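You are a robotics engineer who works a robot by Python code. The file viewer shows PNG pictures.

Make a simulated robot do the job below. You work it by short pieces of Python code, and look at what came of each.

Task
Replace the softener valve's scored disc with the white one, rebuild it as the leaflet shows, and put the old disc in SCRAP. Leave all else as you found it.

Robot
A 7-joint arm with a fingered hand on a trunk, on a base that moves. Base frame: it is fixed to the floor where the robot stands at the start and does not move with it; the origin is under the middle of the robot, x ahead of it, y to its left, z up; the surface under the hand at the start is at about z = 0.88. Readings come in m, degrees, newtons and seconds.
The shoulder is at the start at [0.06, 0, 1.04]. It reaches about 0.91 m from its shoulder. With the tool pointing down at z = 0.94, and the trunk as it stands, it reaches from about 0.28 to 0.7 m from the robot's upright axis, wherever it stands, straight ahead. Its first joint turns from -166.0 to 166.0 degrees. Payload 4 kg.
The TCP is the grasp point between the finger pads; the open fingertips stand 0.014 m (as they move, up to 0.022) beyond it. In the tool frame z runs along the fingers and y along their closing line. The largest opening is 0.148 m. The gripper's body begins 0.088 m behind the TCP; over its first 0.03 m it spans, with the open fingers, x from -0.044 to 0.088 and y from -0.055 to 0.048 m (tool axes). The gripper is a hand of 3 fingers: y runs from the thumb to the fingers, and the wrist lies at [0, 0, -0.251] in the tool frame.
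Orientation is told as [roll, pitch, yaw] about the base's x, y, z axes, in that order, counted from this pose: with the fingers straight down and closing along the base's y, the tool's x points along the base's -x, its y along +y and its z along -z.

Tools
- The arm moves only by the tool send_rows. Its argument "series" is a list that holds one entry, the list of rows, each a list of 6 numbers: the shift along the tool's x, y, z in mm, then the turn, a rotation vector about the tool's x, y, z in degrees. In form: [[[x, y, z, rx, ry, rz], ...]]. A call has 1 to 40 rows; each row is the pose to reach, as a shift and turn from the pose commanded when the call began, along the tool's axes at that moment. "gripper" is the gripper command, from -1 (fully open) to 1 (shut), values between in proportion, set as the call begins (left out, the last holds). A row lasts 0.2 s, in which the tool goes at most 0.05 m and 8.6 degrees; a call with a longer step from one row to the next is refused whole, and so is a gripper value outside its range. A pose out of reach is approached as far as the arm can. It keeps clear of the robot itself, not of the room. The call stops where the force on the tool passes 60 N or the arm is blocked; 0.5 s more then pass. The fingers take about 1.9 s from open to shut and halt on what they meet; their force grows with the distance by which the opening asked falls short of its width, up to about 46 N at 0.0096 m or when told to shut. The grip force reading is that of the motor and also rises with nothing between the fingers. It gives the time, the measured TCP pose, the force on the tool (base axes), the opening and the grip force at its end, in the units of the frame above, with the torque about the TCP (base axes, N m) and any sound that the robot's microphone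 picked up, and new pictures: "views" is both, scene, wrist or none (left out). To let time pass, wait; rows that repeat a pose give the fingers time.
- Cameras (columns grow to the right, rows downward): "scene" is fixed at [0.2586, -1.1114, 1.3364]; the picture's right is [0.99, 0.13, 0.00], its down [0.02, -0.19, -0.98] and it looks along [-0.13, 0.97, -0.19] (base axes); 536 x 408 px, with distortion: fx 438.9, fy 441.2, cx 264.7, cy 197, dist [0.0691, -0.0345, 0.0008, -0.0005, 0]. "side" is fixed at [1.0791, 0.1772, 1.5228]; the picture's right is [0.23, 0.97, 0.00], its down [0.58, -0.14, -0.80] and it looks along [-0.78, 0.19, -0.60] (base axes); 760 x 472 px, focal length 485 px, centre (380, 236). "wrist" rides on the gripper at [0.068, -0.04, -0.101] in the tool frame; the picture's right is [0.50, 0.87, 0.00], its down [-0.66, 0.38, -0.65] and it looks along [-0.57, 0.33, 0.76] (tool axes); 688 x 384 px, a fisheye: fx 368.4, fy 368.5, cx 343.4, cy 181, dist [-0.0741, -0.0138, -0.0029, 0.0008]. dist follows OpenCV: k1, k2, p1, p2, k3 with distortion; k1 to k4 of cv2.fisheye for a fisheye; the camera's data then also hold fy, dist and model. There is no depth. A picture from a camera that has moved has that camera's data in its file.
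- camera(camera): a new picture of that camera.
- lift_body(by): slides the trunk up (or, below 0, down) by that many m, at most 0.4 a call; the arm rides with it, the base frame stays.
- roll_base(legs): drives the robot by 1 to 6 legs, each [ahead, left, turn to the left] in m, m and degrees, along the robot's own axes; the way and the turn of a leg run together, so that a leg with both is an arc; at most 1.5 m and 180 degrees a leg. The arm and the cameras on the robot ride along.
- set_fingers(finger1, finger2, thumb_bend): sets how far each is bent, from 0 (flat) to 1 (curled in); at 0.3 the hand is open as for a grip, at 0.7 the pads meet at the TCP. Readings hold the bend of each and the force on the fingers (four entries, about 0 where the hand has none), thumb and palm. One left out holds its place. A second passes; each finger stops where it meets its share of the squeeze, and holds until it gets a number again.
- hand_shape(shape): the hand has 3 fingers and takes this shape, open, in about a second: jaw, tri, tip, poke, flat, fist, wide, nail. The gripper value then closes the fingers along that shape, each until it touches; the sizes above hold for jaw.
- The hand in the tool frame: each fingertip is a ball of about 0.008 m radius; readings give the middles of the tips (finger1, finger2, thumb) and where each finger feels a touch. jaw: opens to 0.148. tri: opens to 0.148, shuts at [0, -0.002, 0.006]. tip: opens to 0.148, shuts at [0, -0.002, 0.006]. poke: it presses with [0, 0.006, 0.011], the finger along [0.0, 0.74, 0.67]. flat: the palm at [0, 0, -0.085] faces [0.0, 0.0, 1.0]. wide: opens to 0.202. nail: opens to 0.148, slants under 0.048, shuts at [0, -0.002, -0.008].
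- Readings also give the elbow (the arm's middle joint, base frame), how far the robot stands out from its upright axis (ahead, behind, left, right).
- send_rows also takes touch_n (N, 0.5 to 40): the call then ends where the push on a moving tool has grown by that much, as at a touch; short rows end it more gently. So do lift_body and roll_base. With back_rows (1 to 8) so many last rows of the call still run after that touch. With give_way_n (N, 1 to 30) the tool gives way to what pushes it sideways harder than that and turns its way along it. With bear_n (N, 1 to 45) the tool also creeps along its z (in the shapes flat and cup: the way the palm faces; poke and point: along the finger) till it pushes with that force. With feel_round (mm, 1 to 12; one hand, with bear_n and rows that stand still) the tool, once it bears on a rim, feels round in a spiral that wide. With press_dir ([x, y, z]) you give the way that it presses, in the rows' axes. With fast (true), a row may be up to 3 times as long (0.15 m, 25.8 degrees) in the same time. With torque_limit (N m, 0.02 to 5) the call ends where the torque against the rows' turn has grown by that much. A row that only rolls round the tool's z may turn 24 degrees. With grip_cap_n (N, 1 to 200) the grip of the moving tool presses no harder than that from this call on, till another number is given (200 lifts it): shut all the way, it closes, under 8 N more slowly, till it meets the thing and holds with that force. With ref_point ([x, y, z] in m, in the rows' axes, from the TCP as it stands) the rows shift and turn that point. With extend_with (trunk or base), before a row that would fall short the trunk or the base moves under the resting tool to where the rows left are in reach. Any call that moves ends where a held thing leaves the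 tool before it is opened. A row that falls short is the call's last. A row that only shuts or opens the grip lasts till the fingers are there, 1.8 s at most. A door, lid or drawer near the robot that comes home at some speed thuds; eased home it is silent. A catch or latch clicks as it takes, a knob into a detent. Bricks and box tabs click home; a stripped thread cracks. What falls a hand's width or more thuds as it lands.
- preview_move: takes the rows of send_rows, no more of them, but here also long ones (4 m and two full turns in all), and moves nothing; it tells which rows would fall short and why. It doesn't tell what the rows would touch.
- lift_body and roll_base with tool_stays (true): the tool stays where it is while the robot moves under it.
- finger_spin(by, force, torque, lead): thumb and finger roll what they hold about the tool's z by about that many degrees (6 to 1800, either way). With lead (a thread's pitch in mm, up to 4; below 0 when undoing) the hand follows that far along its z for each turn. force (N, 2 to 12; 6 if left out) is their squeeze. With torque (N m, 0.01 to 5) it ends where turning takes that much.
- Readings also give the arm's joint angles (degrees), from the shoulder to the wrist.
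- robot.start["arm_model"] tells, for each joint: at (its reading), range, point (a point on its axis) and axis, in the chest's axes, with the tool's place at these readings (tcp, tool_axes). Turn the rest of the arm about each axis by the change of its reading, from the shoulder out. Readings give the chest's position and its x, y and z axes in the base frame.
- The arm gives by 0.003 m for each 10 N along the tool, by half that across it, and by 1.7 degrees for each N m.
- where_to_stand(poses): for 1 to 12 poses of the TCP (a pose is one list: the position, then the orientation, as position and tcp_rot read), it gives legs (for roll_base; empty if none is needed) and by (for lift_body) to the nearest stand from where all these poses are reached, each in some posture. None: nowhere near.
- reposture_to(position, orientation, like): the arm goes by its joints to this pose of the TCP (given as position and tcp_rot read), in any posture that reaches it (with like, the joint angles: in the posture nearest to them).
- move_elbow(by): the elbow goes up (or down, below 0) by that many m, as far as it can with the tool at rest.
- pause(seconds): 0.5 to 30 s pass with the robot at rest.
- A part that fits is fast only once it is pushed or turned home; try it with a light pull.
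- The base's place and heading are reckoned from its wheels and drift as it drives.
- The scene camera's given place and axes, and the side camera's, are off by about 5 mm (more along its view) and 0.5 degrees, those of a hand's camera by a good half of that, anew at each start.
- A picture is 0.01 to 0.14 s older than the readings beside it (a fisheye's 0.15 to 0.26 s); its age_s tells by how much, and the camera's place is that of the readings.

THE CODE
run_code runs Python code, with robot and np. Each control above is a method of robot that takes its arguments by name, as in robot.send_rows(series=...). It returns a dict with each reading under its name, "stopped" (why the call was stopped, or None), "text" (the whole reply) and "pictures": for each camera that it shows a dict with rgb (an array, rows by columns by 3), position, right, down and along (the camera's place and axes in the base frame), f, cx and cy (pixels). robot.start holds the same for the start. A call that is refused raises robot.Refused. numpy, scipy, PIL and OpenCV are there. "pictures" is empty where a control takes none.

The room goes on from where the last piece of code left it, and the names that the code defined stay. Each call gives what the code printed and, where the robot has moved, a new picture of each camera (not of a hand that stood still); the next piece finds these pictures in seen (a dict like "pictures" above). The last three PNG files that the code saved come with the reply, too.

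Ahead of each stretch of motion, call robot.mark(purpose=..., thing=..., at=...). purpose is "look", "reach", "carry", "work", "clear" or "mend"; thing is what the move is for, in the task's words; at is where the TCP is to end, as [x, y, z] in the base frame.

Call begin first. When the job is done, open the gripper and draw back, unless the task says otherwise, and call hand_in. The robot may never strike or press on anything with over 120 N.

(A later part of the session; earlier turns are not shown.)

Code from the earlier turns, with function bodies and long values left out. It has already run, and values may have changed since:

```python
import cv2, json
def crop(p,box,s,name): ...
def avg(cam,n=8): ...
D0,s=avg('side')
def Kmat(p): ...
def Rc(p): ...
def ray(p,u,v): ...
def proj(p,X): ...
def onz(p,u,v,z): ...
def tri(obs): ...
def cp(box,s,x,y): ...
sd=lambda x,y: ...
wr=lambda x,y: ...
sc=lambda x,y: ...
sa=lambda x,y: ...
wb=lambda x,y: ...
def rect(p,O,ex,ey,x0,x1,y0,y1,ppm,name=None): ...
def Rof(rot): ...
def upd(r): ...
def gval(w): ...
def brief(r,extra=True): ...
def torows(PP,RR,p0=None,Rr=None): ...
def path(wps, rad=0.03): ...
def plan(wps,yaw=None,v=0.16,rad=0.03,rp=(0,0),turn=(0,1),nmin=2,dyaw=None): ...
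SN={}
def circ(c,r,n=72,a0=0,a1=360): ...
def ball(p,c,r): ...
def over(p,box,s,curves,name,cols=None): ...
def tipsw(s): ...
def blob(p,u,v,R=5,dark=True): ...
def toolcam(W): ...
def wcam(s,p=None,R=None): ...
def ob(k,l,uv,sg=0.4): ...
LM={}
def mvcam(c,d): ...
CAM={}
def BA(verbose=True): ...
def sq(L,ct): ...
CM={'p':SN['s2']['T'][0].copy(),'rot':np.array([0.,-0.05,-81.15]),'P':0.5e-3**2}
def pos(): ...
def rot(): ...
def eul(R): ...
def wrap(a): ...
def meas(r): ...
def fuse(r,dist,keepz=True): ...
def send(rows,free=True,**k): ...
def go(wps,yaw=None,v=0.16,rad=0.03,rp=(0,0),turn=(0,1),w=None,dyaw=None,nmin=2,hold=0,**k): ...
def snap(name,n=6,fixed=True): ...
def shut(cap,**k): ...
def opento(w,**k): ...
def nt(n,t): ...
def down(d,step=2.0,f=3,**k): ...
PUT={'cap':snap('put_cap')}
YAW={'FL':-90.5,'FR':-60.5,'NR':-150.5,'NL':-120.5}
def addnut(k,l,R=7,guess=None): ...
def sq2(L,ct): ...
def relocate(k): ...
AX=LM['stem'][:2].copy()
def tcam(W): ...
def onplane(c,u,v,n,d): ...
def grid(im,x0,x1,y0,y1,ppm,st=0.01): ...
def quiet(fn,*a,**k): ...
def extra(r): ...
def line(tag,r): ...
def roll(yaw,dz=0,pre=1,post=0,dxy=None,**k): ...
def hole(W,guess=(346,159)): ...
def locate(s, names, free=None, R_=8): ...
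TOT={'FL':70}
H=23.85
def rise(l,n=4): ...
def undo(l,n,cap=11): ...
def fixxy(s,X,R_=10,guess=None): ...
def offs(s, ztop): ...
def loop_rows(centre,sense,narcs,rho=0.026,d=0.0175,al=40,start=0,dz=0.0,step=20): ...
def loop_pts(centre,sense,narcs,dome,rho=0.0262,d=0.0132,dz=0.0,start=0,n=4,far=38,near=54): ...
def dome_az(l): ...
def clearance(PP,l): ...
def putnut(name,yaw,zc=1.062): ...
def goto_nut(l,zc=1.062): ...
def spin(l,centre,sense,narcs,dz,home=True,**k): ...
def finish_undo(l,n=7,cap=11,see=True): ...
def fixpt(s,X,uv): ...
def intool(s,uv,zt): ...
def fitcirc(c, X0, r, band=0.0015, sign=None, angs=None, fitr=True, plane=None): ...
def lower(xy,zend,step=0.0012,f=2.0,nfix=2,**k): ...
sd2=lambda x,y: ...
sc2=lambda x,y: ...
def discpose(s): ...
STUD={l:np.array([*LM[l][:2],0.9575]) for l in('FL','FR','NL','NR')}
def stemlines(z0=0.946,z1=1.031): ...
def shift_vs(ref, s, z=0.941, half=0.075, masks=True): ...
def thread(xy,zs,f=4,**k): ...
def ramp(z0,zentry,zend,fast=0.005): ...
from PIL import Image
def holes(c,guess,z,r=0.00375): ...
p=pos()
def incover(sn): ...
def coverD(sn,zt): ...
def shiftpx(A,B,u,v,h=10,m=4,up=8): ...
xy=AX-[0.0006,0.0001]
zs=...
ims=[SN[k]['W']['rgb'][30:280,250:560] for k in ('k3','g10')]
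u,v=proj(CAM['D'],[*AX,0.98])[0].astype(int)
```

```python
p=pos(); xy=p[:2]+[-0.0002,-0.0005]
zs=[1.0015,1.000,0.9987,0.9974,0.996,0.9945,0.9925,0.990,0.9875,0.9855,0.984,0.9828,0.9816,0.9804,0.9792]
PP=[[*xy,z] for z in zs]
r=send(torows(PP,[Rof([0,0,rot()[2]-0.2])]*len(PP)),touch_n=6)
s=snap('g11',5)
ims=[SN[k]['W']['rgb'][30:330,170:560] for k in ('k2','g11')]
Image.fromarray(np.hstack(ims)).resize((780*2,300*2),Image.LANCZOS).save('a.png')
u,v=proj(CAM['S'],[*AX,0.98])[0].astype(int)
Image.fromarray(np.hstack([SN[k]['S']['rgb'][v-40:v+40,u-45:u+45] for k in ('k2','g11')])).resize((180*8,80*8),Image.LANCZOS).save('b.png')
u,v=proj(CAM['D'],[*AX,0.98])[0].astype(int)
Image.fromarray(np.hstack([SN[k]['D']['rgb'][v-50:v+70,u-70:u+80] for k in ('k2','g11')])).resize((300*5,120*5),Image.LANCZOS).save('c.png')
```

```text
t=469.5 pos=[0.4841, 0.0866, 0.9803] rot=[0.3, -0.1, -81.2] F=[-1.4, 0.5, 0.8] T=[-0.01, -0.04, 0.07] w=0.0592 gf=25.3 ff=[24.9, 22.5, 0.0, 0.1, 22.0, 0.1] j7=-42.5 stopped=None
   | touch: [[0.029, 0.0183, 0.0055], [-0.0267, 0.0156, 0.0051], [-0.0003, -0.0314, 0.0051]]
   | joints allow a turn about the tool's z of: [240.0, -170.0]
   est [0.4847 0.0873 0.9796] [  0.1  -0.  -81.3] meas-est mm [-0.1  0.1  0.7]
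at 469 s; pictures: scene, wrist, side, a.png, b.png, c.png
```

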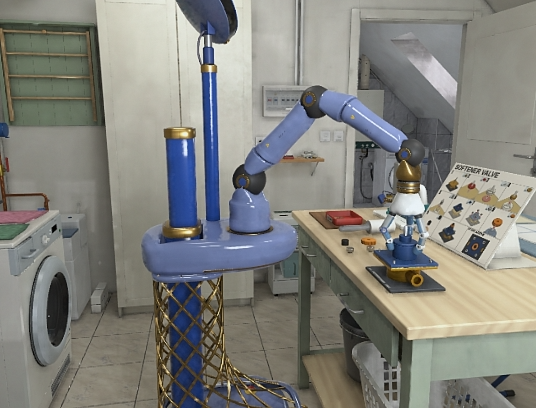

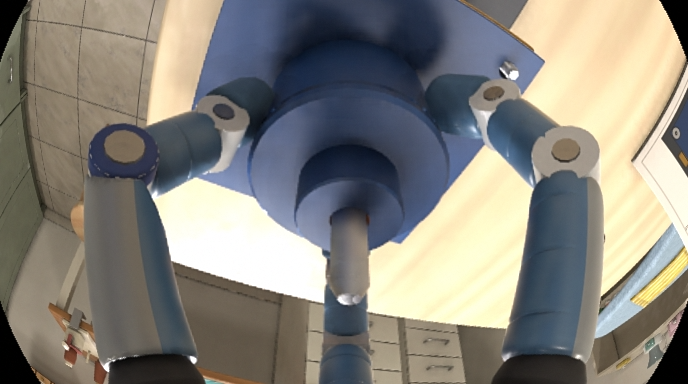

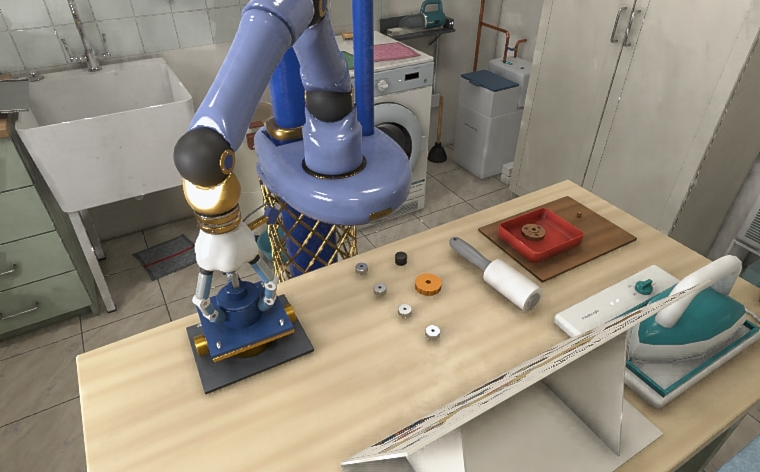

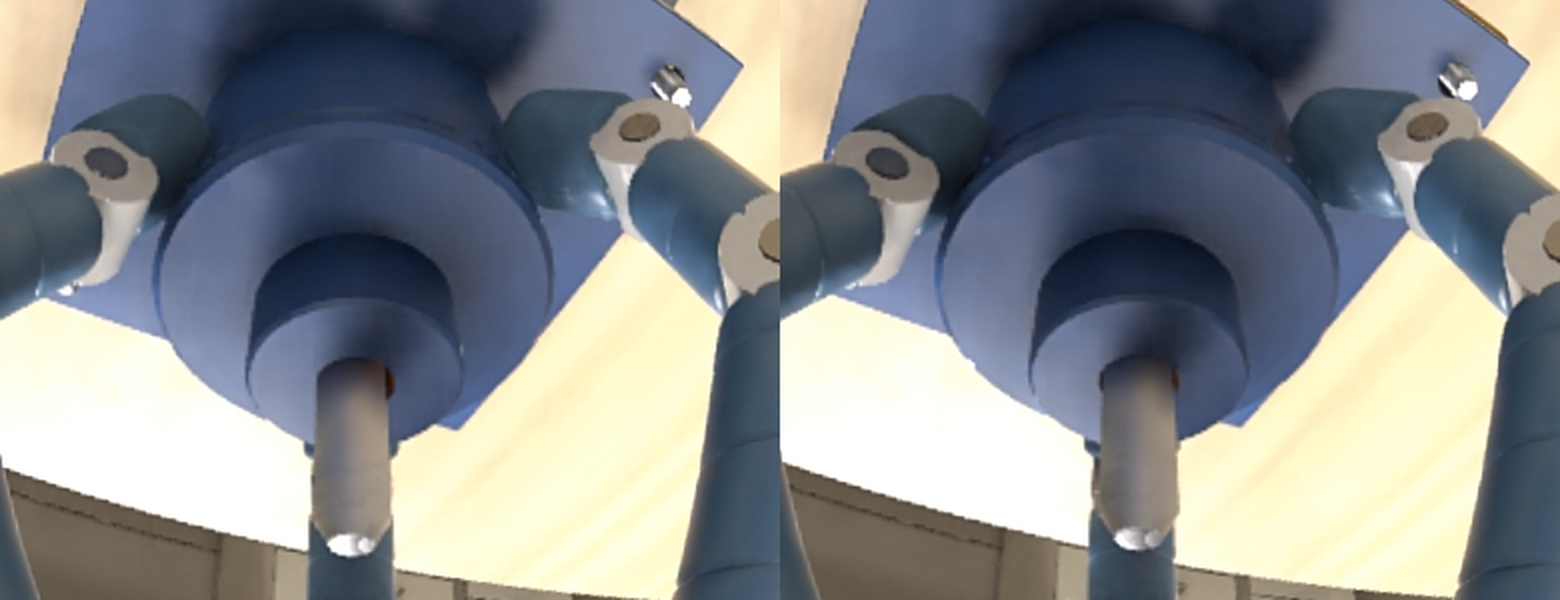

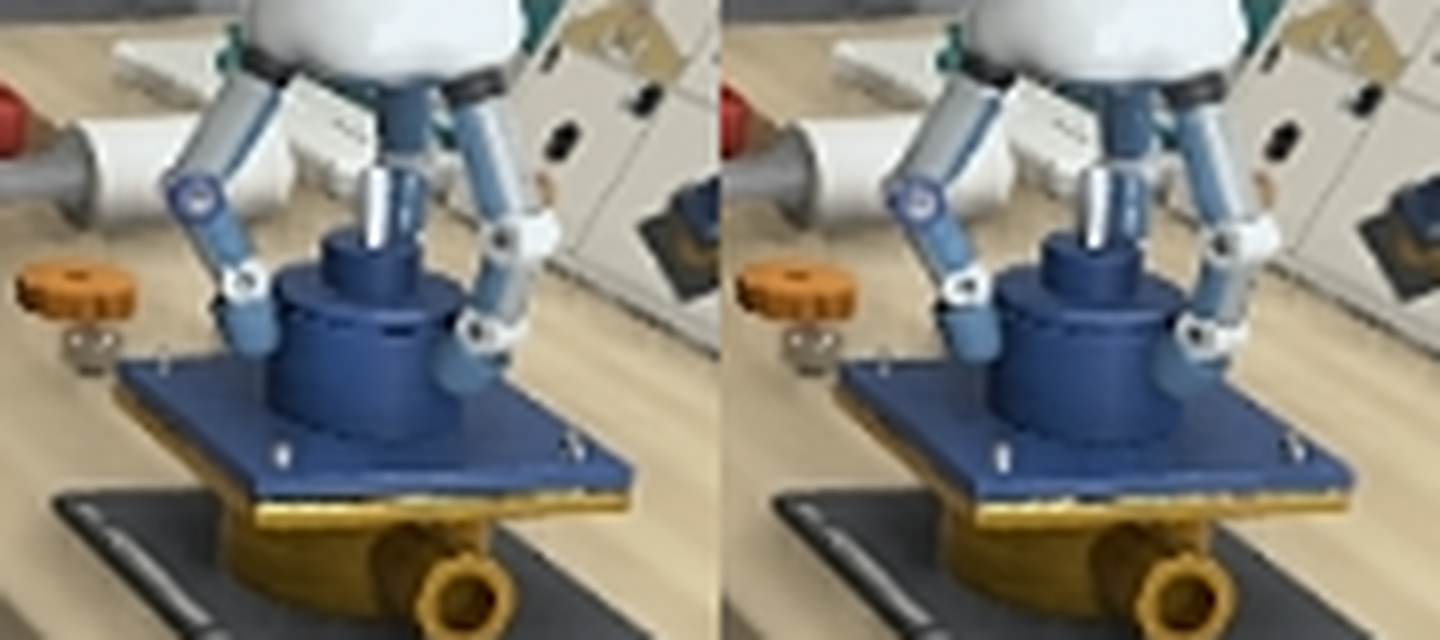

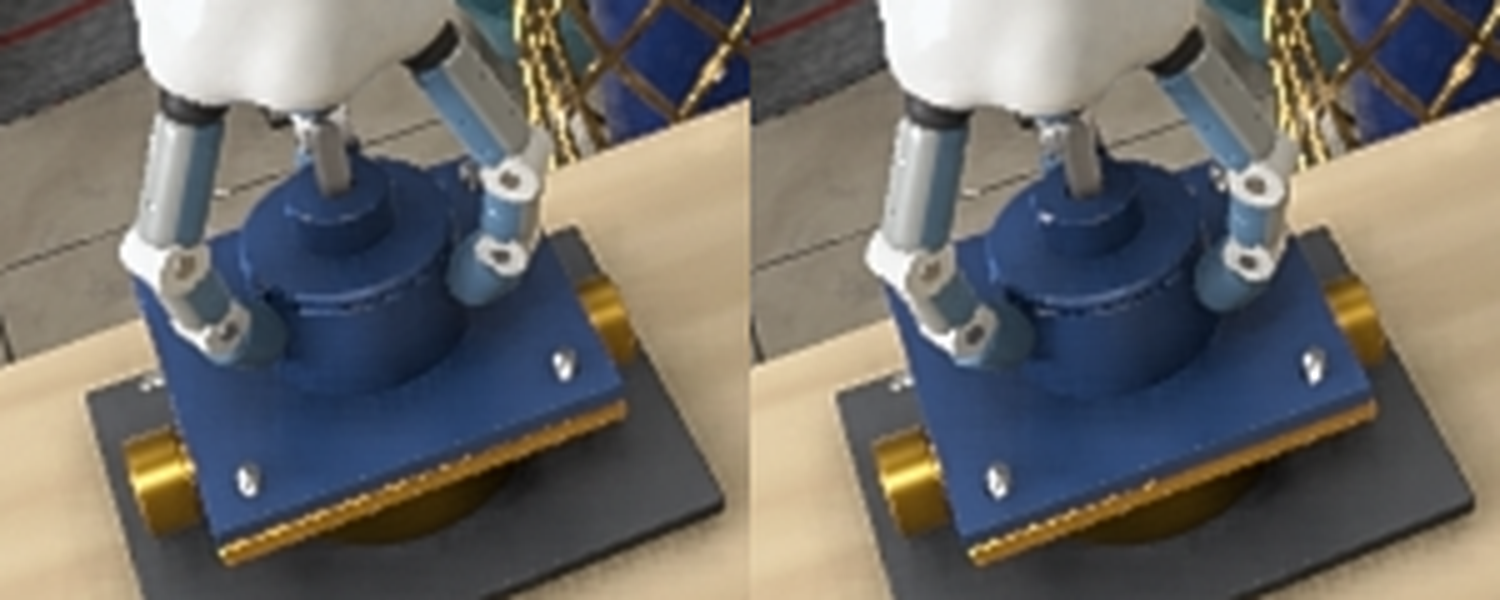

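```python
p=pos()
robot.mark(purpose='clear',thing='cover',at=[p[0],p[1],1.066])
r=opento(0.076)
s=snap('g12',4)
ims=[SN[k]['W']['rgb'][30:330,170:560] for k in ('k1','g12')]
Image.fromarray(np.hstack(ims)).resize((780*2,300*2),Image.LANCZOS).save('a.png')
def nutD(D,xy):
    c=CAM['D']; g=proj(c,[*xy,0.8968])[0]; return onz(c,*blob(D,*g,3),0.8968)[:2]
for n in ('n1','n2','n3','n4'): print(n,PUT[n]['pos'][:2].round(4),nutD(s['D'],PUT[n]['pos'][:2]).round(4))
q=PUT['n1']['pos'][:2].copy()
robot.mark(purpose='reach',thing='thumb nut',at=[*q,0.898])
r=go([[*p[:2],1.078],[*(0.3*p[:2]+0.7*q),1.04],[*q,0.97],[*q,0.924]],yaw=-66.6,v=0.2,rad=[0.02,0.08,0.03],turn=(0.25,0.9),hold=2)
s=snap('g13',4); c=wcam(s)
over(c,(230,30,460,260),4,[circ([*q,0.8968],0.0125)],'b.png')
u,v=proj(CAM['S'],[*AX,0.98])[0].astype(int)
Image.fromarray(np.hstack([SN[k]['S']['rgb'][v-40:v+40,u-45:u+45] for k in ('put_n4','g13')])).resize((180*8,80*8),Image.LANCZOS).save('c.png')
```

```text
t=470.6 pos=[0.4844, 0.0878, 0.979] rot=[0.1, -0.1, -81.2] F=[0.1, -0.1, -0.5] T=[0.03, -0.01, 0.0] w=0.0762 gf=0.0 ff=[0.1, 0.1, 0.0, 0.0, 0.1, 0.0] j7=-42.4 stopped=None
   | mean force: [-0.55, 0.16, 1.06]
   | joints allow a turn about the tool's z of: [240.0, -170.0]
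   est [0.4847 0.0873 0.9796] [  0.1  -0.  -81.3] meas-est mm [ 0.6  0.3 -0.7]
n1 [0.5494 0.3964] [0.5497 0.3968]
n2 [0.4872 0.3633] [0.4885 0.3643]
n3 [0.4227 0.3338] [0.4227 0.3341]
n4 [0.3549 0.3141] [0.3537 0.3132]
t=474.5 pos=[0.5501, 0.3965, 0.9237] rot=[0.0, -0.1, -66.5] F=[-0.1, 0.7, -0.6] T=[0.0, 0.01, 0.0] w=0.0761 gf=0.1 ff=[0.0, 0.1, 0.0, 0.0, 0.1, 0.0] j7=-18.5 stopped=None
   | mean force: [-0.26, -0.14, -0.18]
   | joints allow a turn about the tool's z of: [220.0, -190.0]
   est [0.5498 0.3964 0.9242] [ -0.   -0.  -66.6] meas-est mm [ 0.2 -0.   0.1]
at 475 s; pictures: scene, wrist, side, a.png, b.png, c.png
```

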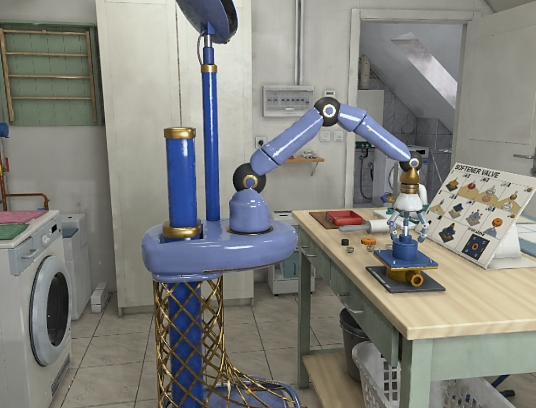

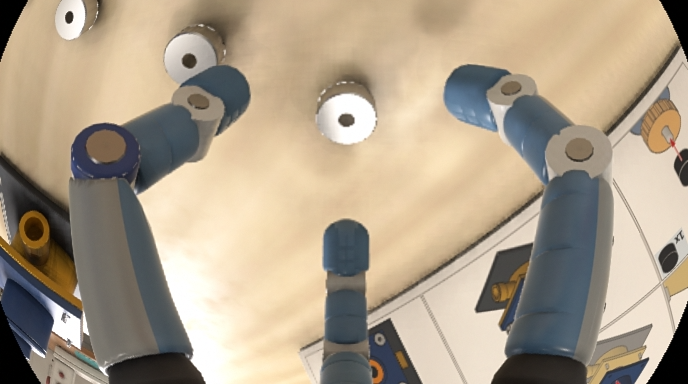

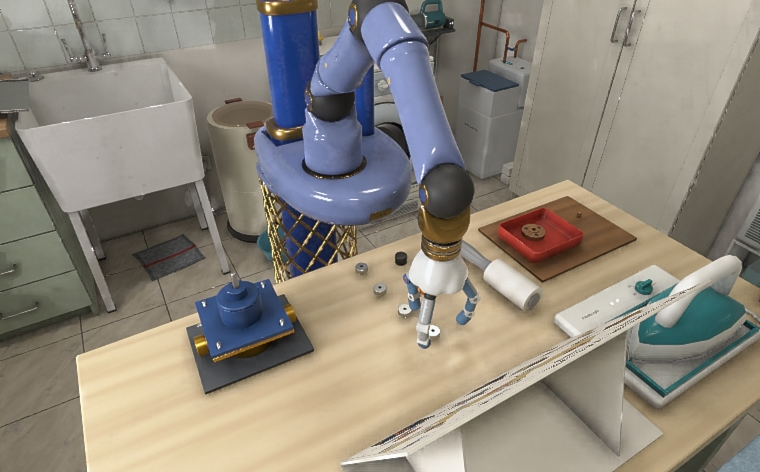

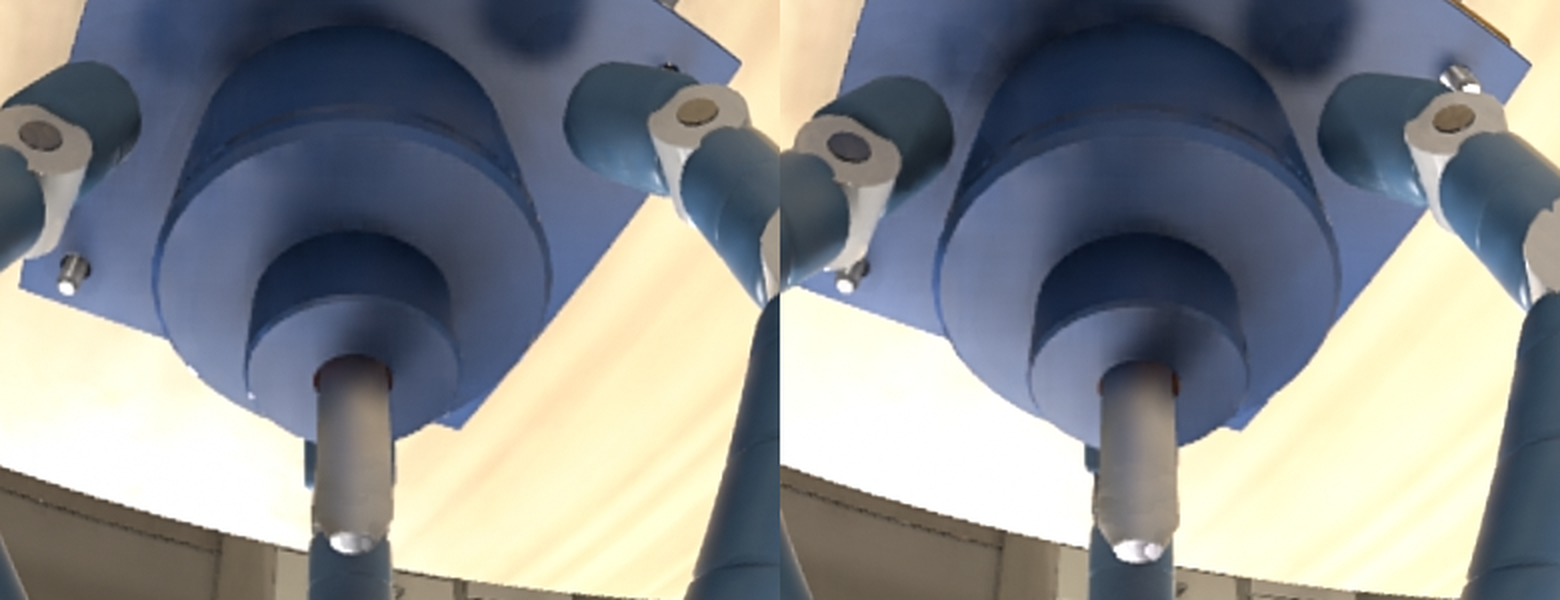

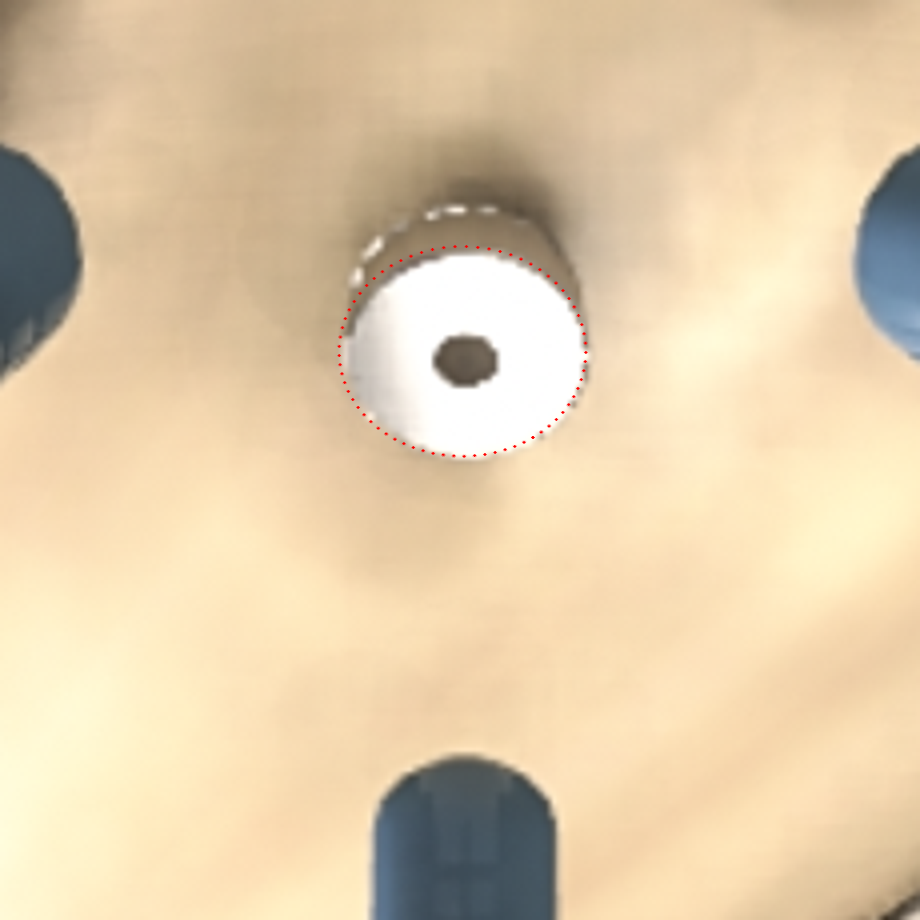

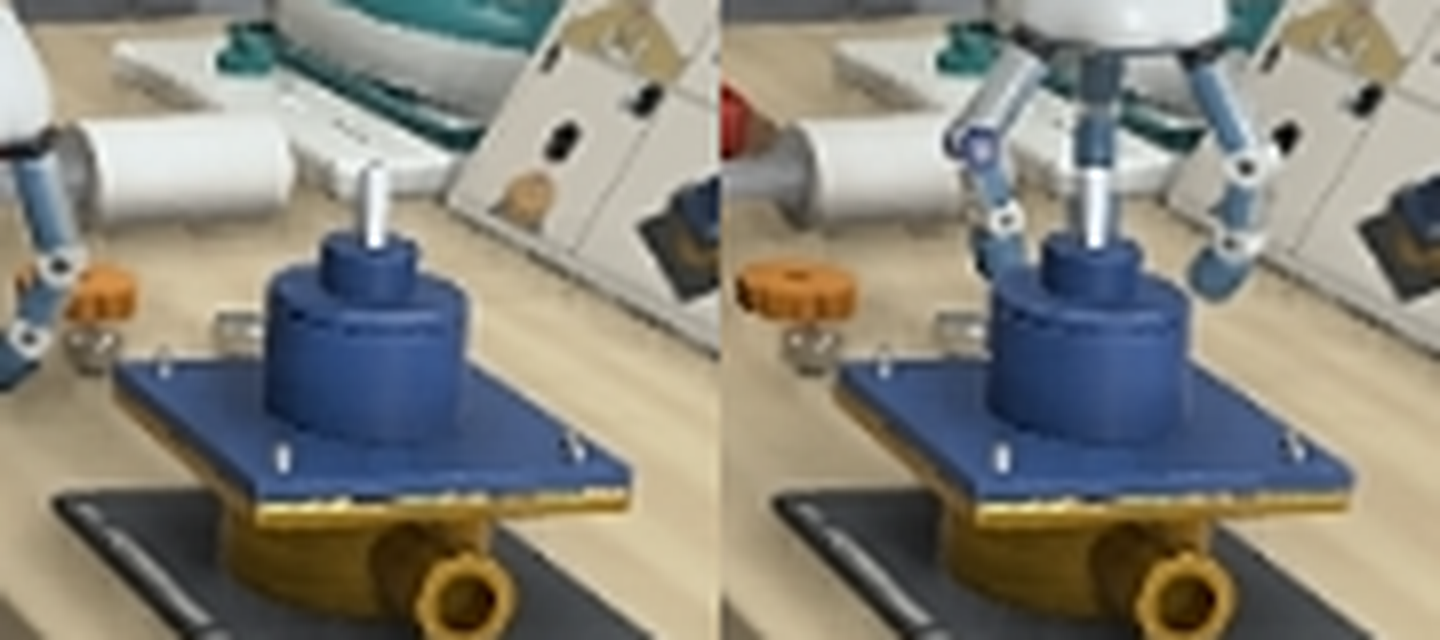

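```python
def grabnut(s,q,tag,zg=0.898):
    c=wcam(s); uv=blob(s['W'],*proj(c,[*q,0.8968])[0],12); q2=onz(c,*uv,0.8968)[:2]; print('nut off mm',((q2-q)*1e3).round(1)); assert np.linalg.norm(q2-q)<0.004
    r=go([[*q2,0.916],[*q2,zg]],v=0.05,rad=0.004,w=0.036,hold=1)
    r=shut(11); assert 0.017<r['grip_width']<0.023
    sx=snap(tag,4,False); print('hole uv',np.round(blob(sx['W'],346,159,12),1)); return sx
def tostud(l,tag,zc=1.06,yaw=None):
    p=pos(); q=LM[l][:2]
    robot.mark(purpose='carry',thing='thumb nut',at=[*q,0.9695])
    r=go([[*p[:2],0.97],[*(0.45*p[:2]+0.55*q),zc],[*q,zc],[*q,0.997]],yaw=YAW[l]+H-2 if yaw is None else yaw,v=0.18,rad=[0.04,0.06,0.025],turn=(0.15,0.75),hold=2)
    assert not r['stopped'] and r['grip_width']>0.017
    return snap(tag,6)
sx=grabnut(s,q,'h0')
s=tostud('FL','h1',zc=1.04)
print(SN['w0']['pos'],SN['w0']['rot'])
ims=[SN[k]['W']['rgb'][50:230,270:420] for k in ('w0','h0','h1')]
Image.fromarray(np.hstack(ims)).resize((450*3,180*3),Image.LANCZOS).save('a.png')
over(wcam(s),(305,70,385,150),10,[np.array([STUD['FL']]),circ([*LM['FL'][:2],0.949],0.00375,24),circ([*LM['FL'][:2],0.9575],0.002,16)],'b.png')
print(STUD)
```

```text
nut off mm [ 0.7 -0.1]
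t=476.5 pos=[0.5491, 0.3962, 0.8972] rot=[0.0, -0.1, -66.5] F=[-0.4, 0.8, 0.1] T=[0.0, 0.02, 0.0] w=0.0354 gf=0.0 ff=[0.0, 0.1, 0.2, 0.0, 0.1, 0.1] j7=-18.6 stopped=None
   | joints allow a turn about the tool's z of: [220.0, -190.0]
   est [0.5498 0.3964 0.8979] [ -0.   -0.  -66.5] meas-est mm [-0.4  0.2 -0.2]
t=477.6 pos=[0.5492, 0.3963, 0.897] rot=[0.0, -0.1, -66.5] F=[-0.1, -0.3, -0.1] T=[-0.01, 0.02, -0.01] w=0.0189 gf=7.6 ff=[6.3, 6.7, 0.0, 0.0, 6.7, 0.0] j7=-18.6 stopped=None
   | mean force: [-0.03, -0.01, 0.12]
   | touch: [[0.0106, 0.0048, 0.006], [-0.0103, 0.005, 0.0069], [0.0014, -0.0123, 0.0063]]
   | joints allow a turn about the tool's z of: [220.0, -190.0]
   est [0.5498 0.3964 0.8979] [ -0.   -0.  -66.5] meas-est mm [-0.3  0.3 -0.4]
hole uv [345.  157.9]
t=481.0 pos=[0.5212, 0.1496, 0.9958] rot=[-0.2, 0.0, -68.5] F=[-0.1, -0.6, -1.3] T=[0.0, -0.01, -0.01] w=0.0207 gf=7.6 ff=[6.7, 7.0, 0.0, 0.0, 7.7, 0.1] j7=-44.9 stopped=None
   | mean force: [0.27, 0.55, -0.51]
   | touch: [[0.0111, 0.0057, 0.006], [-0.0103, 0.0048, 0.006], [0.0012, -0.0123, 0.0061]]
   | joints allow a turn about the tool's z of: [250.0, -170.0]
   est [0.5215 0.1493 0.9963] [ -0.1  -0.  -68.6] meas-est mm [ 0.1  0.  -0.4]
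[0.52128677 0.1496766  0.99716627] [ 2.09999680e-02  3.00366533e-02 -6.66050027e+01]
{'FL': array([0.52127605, 0.14928508, 0.9575    ]), 'FR': array([0.54616663, 0.05223793, 0.9575    ]), 'NL': array([0.42404483, 0.12437792, 0.9575    ]), 'NR': array([0.44899439, 0.02717648, 0.9575    ])}
at 481 s; pictures: scene, wrist, side, a.png, b.png
```

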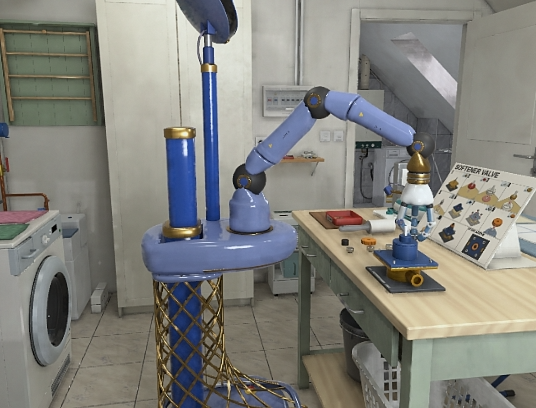

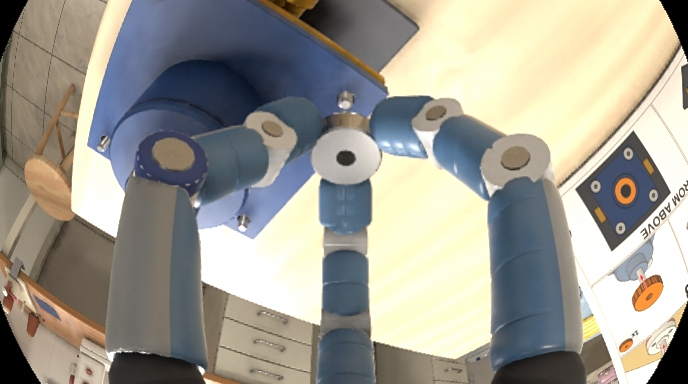

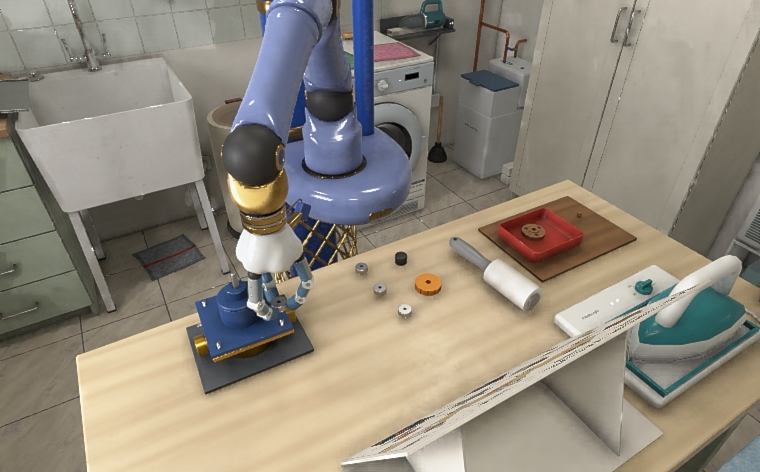

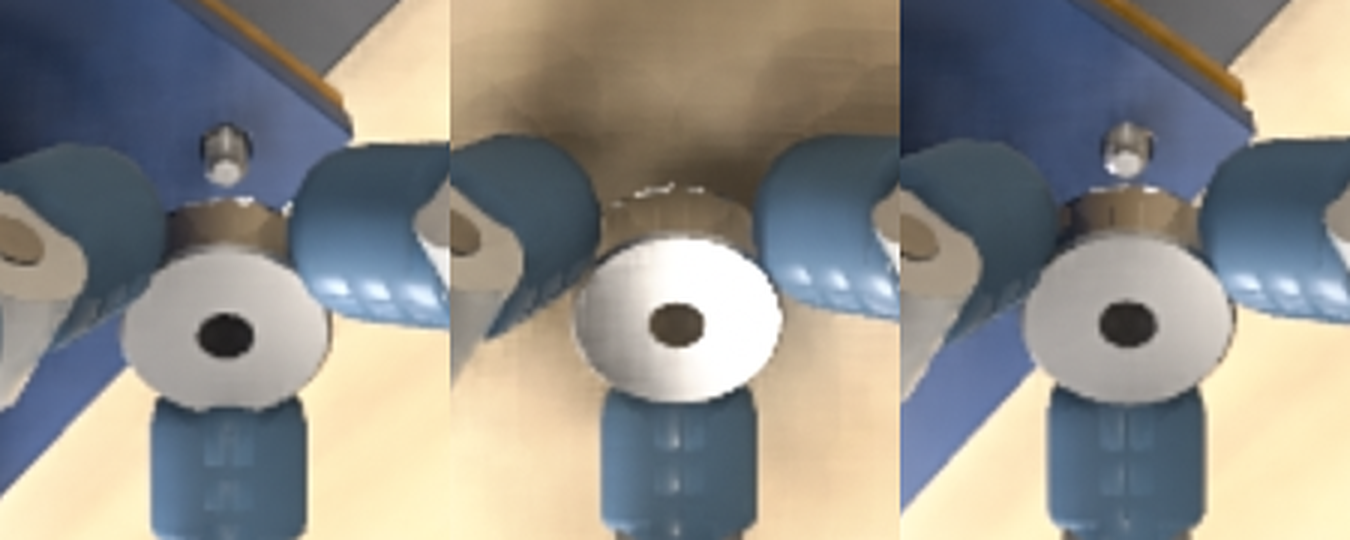

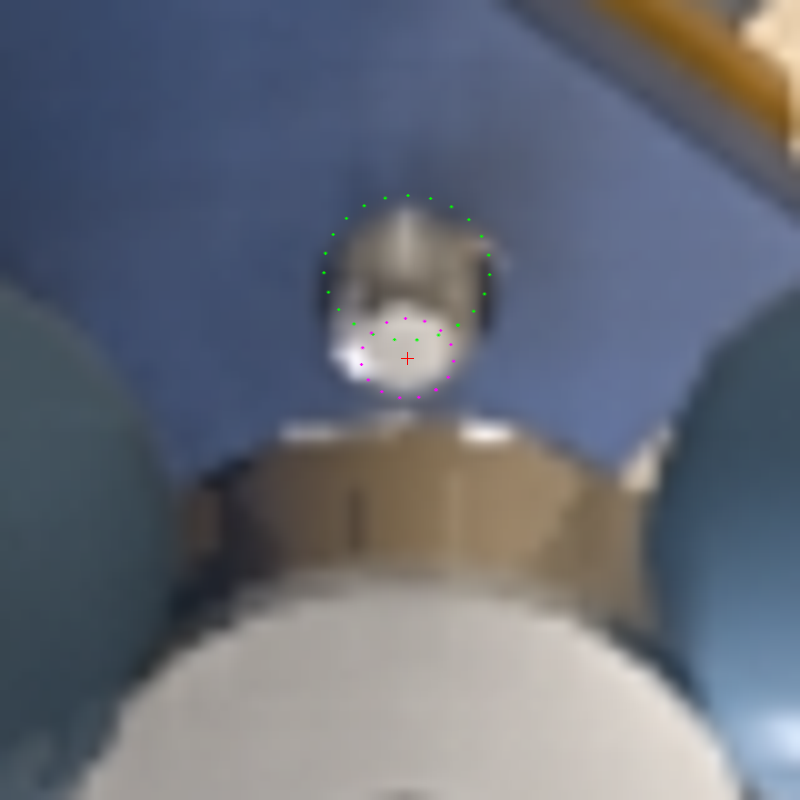

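```python
def nutinhand(sn,zt=0.001):
    t=tcam(sn['W']); uv=blob(sn['W'],346,159,12); X0=intool(sn,uv,zt)
    a,ra,_=fitcirc(t,X0,0.0033,band=0.001,sign=1)
    b,rb,n=fitcirc(t,X0,0.0123,band=0.001)
    return np.round(uv,1),(a[:2]*1e3).round(2),round(ra*1e3,2),(b[:2]*1e3).round(2),round(rb*1e3,2),(sn['tips'].mean(0)*1e3).round(2)
for k in ('v0','v3','v7','w0','h0','h1'):
    try: print(k,SN[k]['pos'][2].round(4),SN[k]['r']['grip_width'],nutinhand(SN[k]))
    except Exception as e: print(k,e)
print(s['tips'],SN['w0']['tips'])
```

```text
v0 0.9688 0.0204 (array([346.9, 158.9]), array([0.09, 0.47]), np.float64(3.3), array([-0.05,  0.44]), np.float64(11.89), array([0.07, 0.43, 5.23]))
v3 0.9694 0.0194 (array([346. , 160.7]), array([-0.8 ,  0.58]), np.float64(3.29), array([-0.85,  0.55]), np.float64(11.96), array([-1.13, -0.03,  5.33]))
v7 0.9711 0.0215 (array([344.6, 161.5]), array([-1.38,  0.33]), np.float64(3.31), array([-1.51,  0.28]), np.float64(11.89), array([-0.27,  0.3 ,  5.13]))
w0 0.9972 0.0215 (array([344.7, 161.6]), array([-1.37,  0.36]), np.float64(3.3), array([-1.52,  0.42]), np.float64(11.97), array([-0.27,  0.3 ,  5.13]))
h0 0.8979 0.0189 (array([345. , 157.9]), array([ 0.06, -0.36]), np.float64(3.19), array([ 0.29, -0.3 ]), np.float64(11.85), array([ 0.03, -0.23,  5.9 ]))
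h1 0.9963 0.0207 (array([345.3, 157.7]), array([ 0.17, -0.33]), np.float64(3.32), array([ 0.21, -0.18]), np.float64(12.18), array([ 0.87, -0.03,  5.87]))
[[ 0.0164  0.0089  0.0055]
 [-0.0139  0.0087  0.006 ]
 [ 0.0001 -0.0177  0.0061]] [[ 0.0146  0.0079  0.0049]
 [-0.0155  0.0093  0.0054]
 [ 0.0001 -0.0163  0.0051]]
at 481 s; pictures: none, as the robot has not moved
```

```python
def seatnut(l,s,uvstud,zt=0.001):
    e=fixpt(s,STUD[l],uvstud); assert np.linalg.norm(e)<0.003
    CM['p']=CM['p']+e; CM['P']=0.0003**2
    t=tcam(s['W']); X=intool(s,blob(s['W'],346,159,12),zt); o=(Rof(rot())@X)[:2]; print('in hand',(X*1e3).round(2))
    xy=STUD[l][:2]-o; z0=pos()[2]
    zs=[z0-0.002,z0-0.007,z0-0.012,0.980,0.9775,0.976,0.9747,0.9734,0.9721,0.9708,0.9696,0.9684,0.9672,0.966]
    return thread(xy,zs,f=2.5)
r=seatnut('FL',s,(345.0,104.5))
s=snap('h2',4); TOT['FL']=1100; print('rise',rise('FL'),nutinhand(s))
crop(s['W'],(230,30,460,260),4,'a.png')
u,v=proj(CAM['D'],LM['FL'])[0].astype(int); crop(s['D'],(u-25,v-25,u+25,v+25),12,'b.png')
```

```text
xy correction mm [ 0.4  -0.18]
in hand [ 0.19 -0.36  1.  ]
t=484.1 pos=[0.5208, 0.1489, 0.9679] rot=[-0.2, -0.1, -68.5] F=[-0.2, -0.3, -0.3] T=[-0.01, -0.02, 0.0] w=0.0199 gf=7.9 ff=[6.8, 6.2, 0.1, 0.1, 7.9, 0.1] j7=-45.1 stopped=stopped in row 13: the force on the tool changed by as much as was asked; the commanded pose now lies on the row's line, as far along as the tool got
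   | touch: [[0.0106, 0.0049, 0.0057], [-0.0098, 0.0047, 0.0057], [0.0008, -0.0123, 0.0057]]
   | joints allow a turn about the tool's z of: [250.0, -170.0]
   | stopped in row 13: the force on the tool changed by as much as was asked; the commanded pose now lies on the row's line, as far along as the tool got
   est [0.5219 0.1491 0.9686] [ -0.1  -0.  -68.6] meas-est mm [-0.3 -0.3  0. ]
rise 2.92 (array([345.4, 158. ]), array([ 0.08, -0.18]), np.float64(3.28), array([ 0.04, -0.14]), np.float64(12.05), array([ 0.53, -0.23,  5.73]))
at 484 s; pictures: scene, wrist, side, a.png, b.png
```

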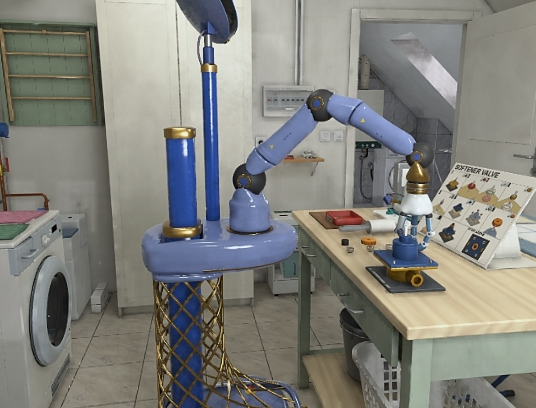

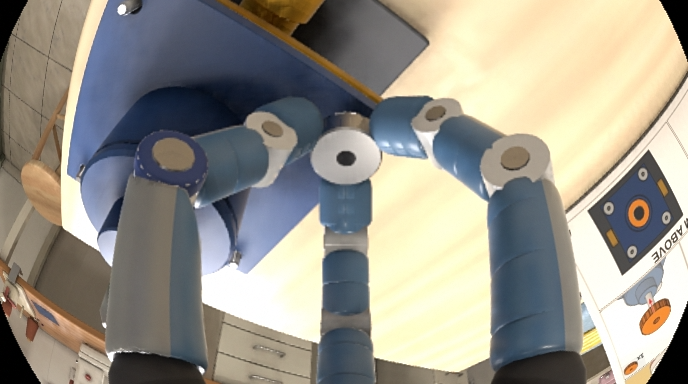

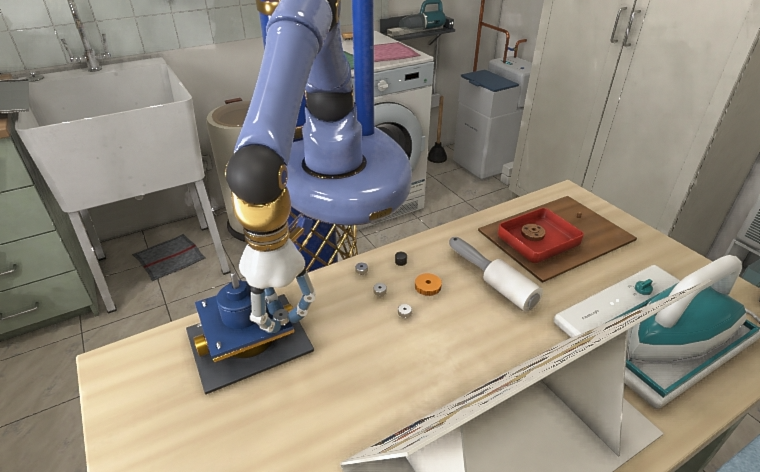

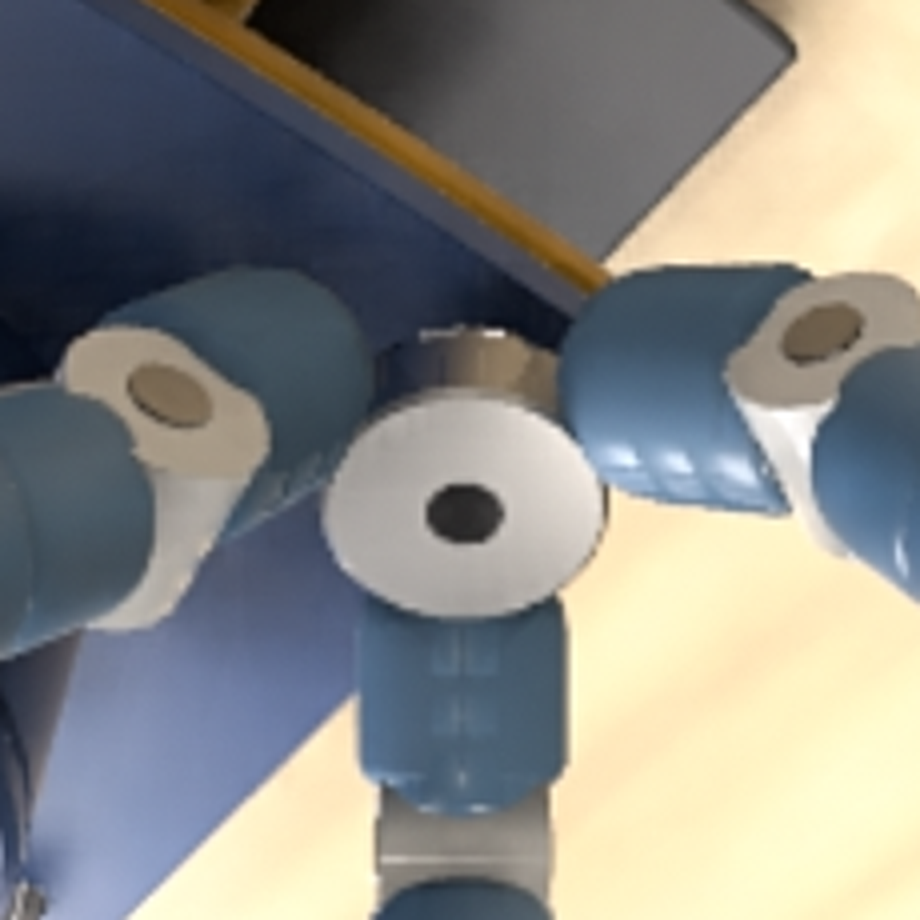

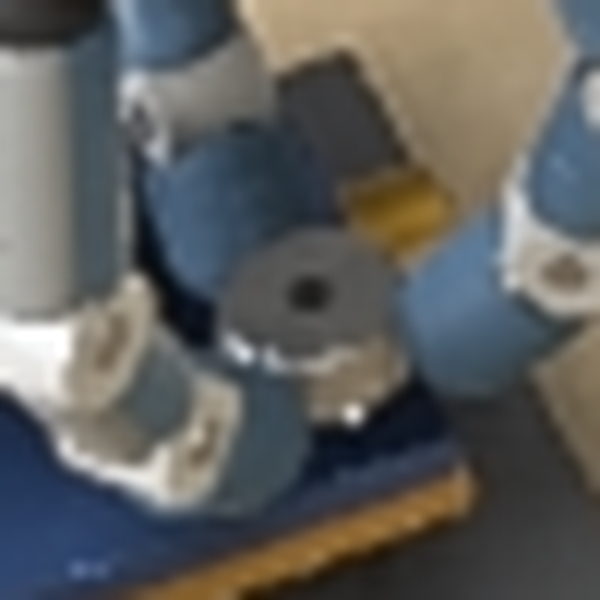

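```python
l='FL'
robot.mark(purpose='work',thing='thumb nut',at=[*STUD[l][:2],0.9665])
r=roll(YAW[l]-H,dz=-0.0009,pre=0,post=2,torque_limit=0.12); line('start',r); print(r['stopped']); print('rise',rise(l))
r=roll(YAW[l]+H,dz=0.0006,pre=1,gripper=gval(0.032)); line('back',r); print('rise',rise(l))
r=roll(YAW[l]-H,dz=-0.0008,pre=1,post=2,gripper=1.0,grip_cap_n=10,torque_limit=0.12); line('turn',r); print(r['stopped']); print('rise',rise(l))
```

```text
start t 485.4 z 0.9672 yaw -114.5 Fm [-0.2, -2.08, 0.39] Tz 0.02 w 0.0198 ff [6.3, 7.7, 8.8] []
None
rise 2.89
back t 487.2 z 0.9689 yaw -66.5 Fm None Tz 0.0 w 0.032 ff [0.1, 0.0, 0.0] []
rise 2.76
turn t 488.8 z 0.9672 yaw -114.6 Fm [-0.73, -0.69, 0.54] Tz 0.08 w 0.0203 ff [9.1, 7.0, 9.0] []
None
rise 2.75
at 489 s; pictures: scene, wrist, side
```

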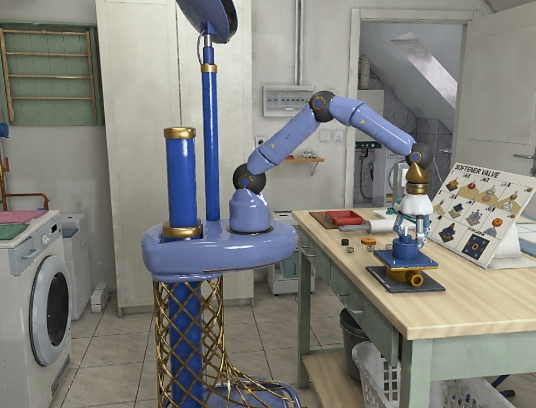

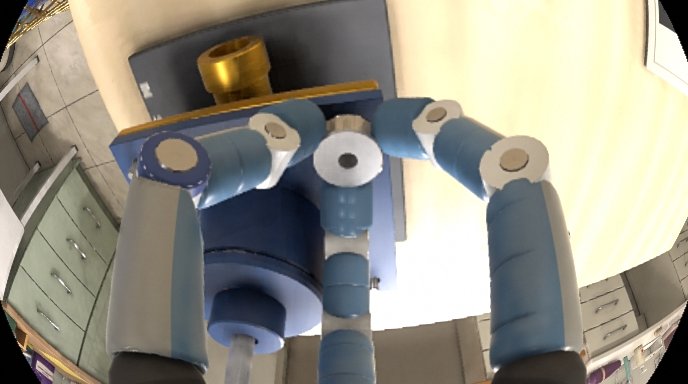

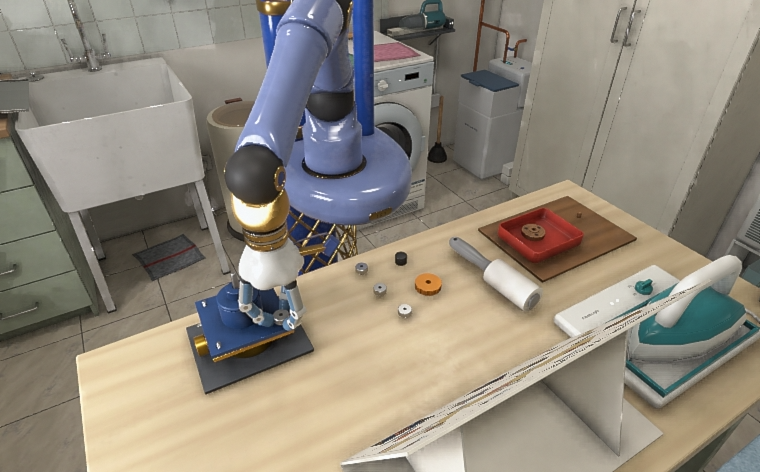

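```python
r=roll(YAW[l],dz=0.0005,pre=1,post=1,gripper=gval(0.036)); line('open',r)
TOT[l]=950; h=rise(l); print('rise',h)
sx=snap('h3',3,False); o,uv=offs(sx,0.9653+h/1000); print(o*1e3,uv,pos())
ctr=pos()[:2]+0.7*o
r=spin(l,ctr,-1,5,-0.0009); TOT[l]=650; print('rise',rise(l))
sx=snap('h4',3); crop(sx['W'],(230,30,460,260),4,'a.png'); print(offs(sx,0.967))
```

```text
open t 490.5 z 0.9672 yaw -90.4 Fm None Tz 0.01 w 0.0362 ff [0.0, 0.0, 0.0] []
rise 2.75
[0.19293616 0.45138729] [347.1 159.7] [0.52168486 0.14923605 0.96797291]
spin cl=1.8 n=36 t 498.2 z 0.9656 yaw -90.4 Fm None Tz 0.0 w 0.037 ff [0.0, 0.0, 0.0] []
rise 1.84
(array([-0.00026563,  0.00058166]), array([346.1, 158.7]))
at 498 s; pictures: scene, wrist, side, a.png
```

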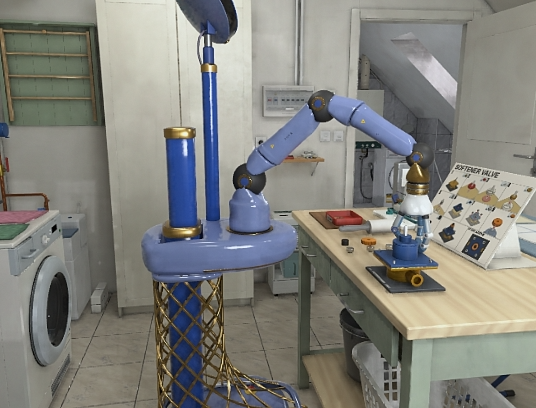

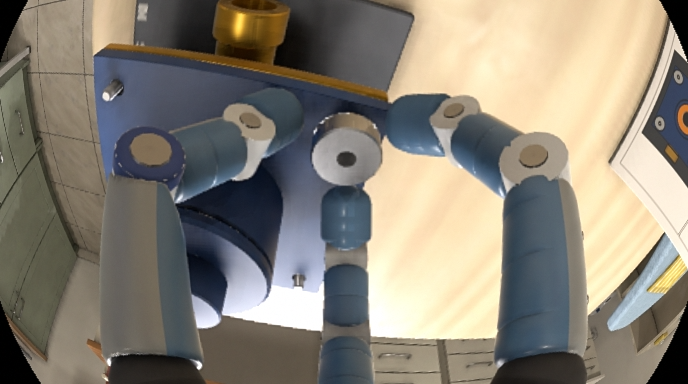

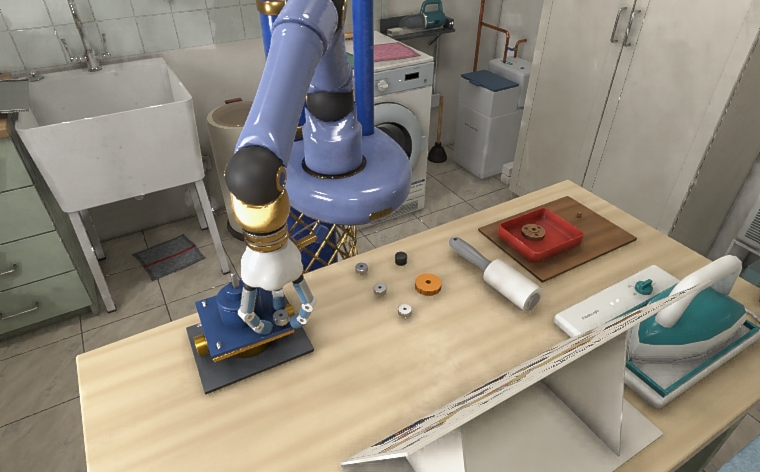

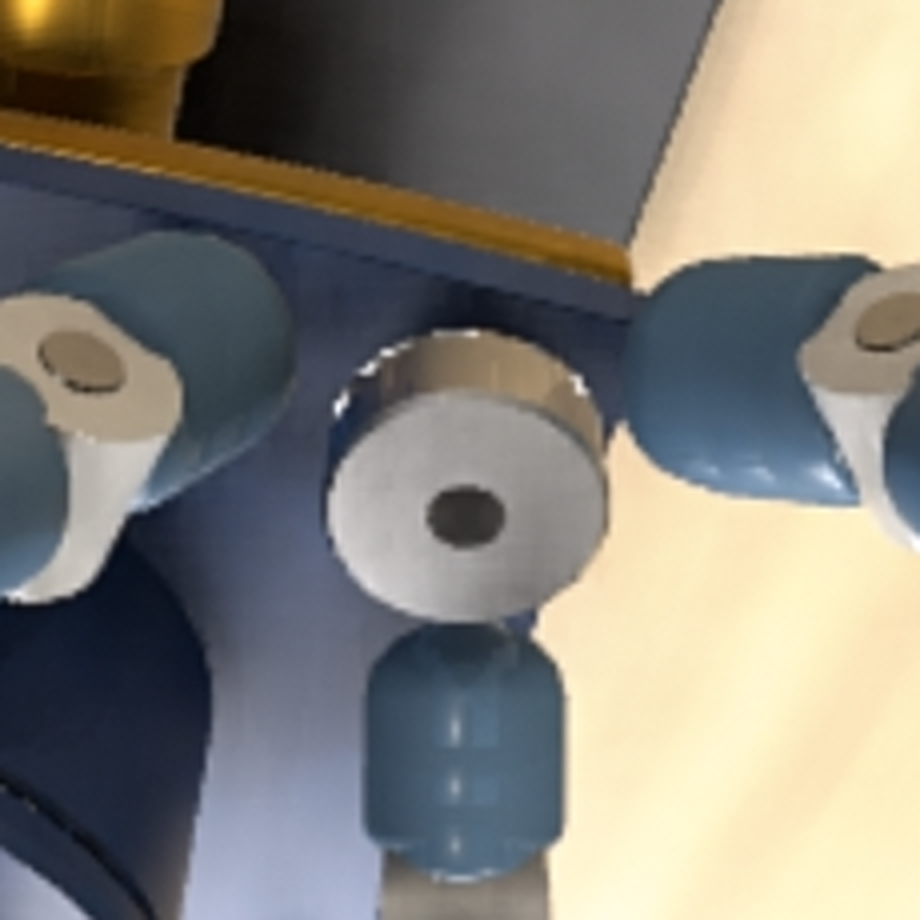

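```python
r=spin(l,ctr,-1,5,-0.0009,home=False); TOT[l]=330; h=rise(l); print('rise',h)
r=spin(l,ctr,-1,5,-0.0007,start=5); TOT[l]=20; h=rise(l); print('rise',h)
sx=snap('h5',3); crop(sx['W'],(230,30,460,260),4,'a.png'); print(offs(sx,0.9654))
u,v=proj(CAM['D'],LM['FL'])[0].astype(int); Image.fromarray(np.hstack([D0['rgb'][v-25:v+25,u-25:u+25],sx['D']['rgb'][v-25:v+25,u-25:u+25]])).resize((1200,600),Image.LANCZOS).save('b.png')
```

```text
spin cl=1.8 n=33 t 505.3 z 0.965 yaw -90.3 Fm None Tz 0.0 w 0.0357 ff [3.0, 0.0, 0.0] []
rise 0.72
spin cl=1.8 n=37 t 513.4 z 0.9655 yaw -90.4 Fm None Tz 0.01 w 0.0355 ff [0.1, 0.1, 0.0] []
rise -0.03
(array([-0.00049408, -0.00021105]), array([344.4, 160. ]))
at 513 s; pictures: scene, wrist, side, a.png, b.png
```

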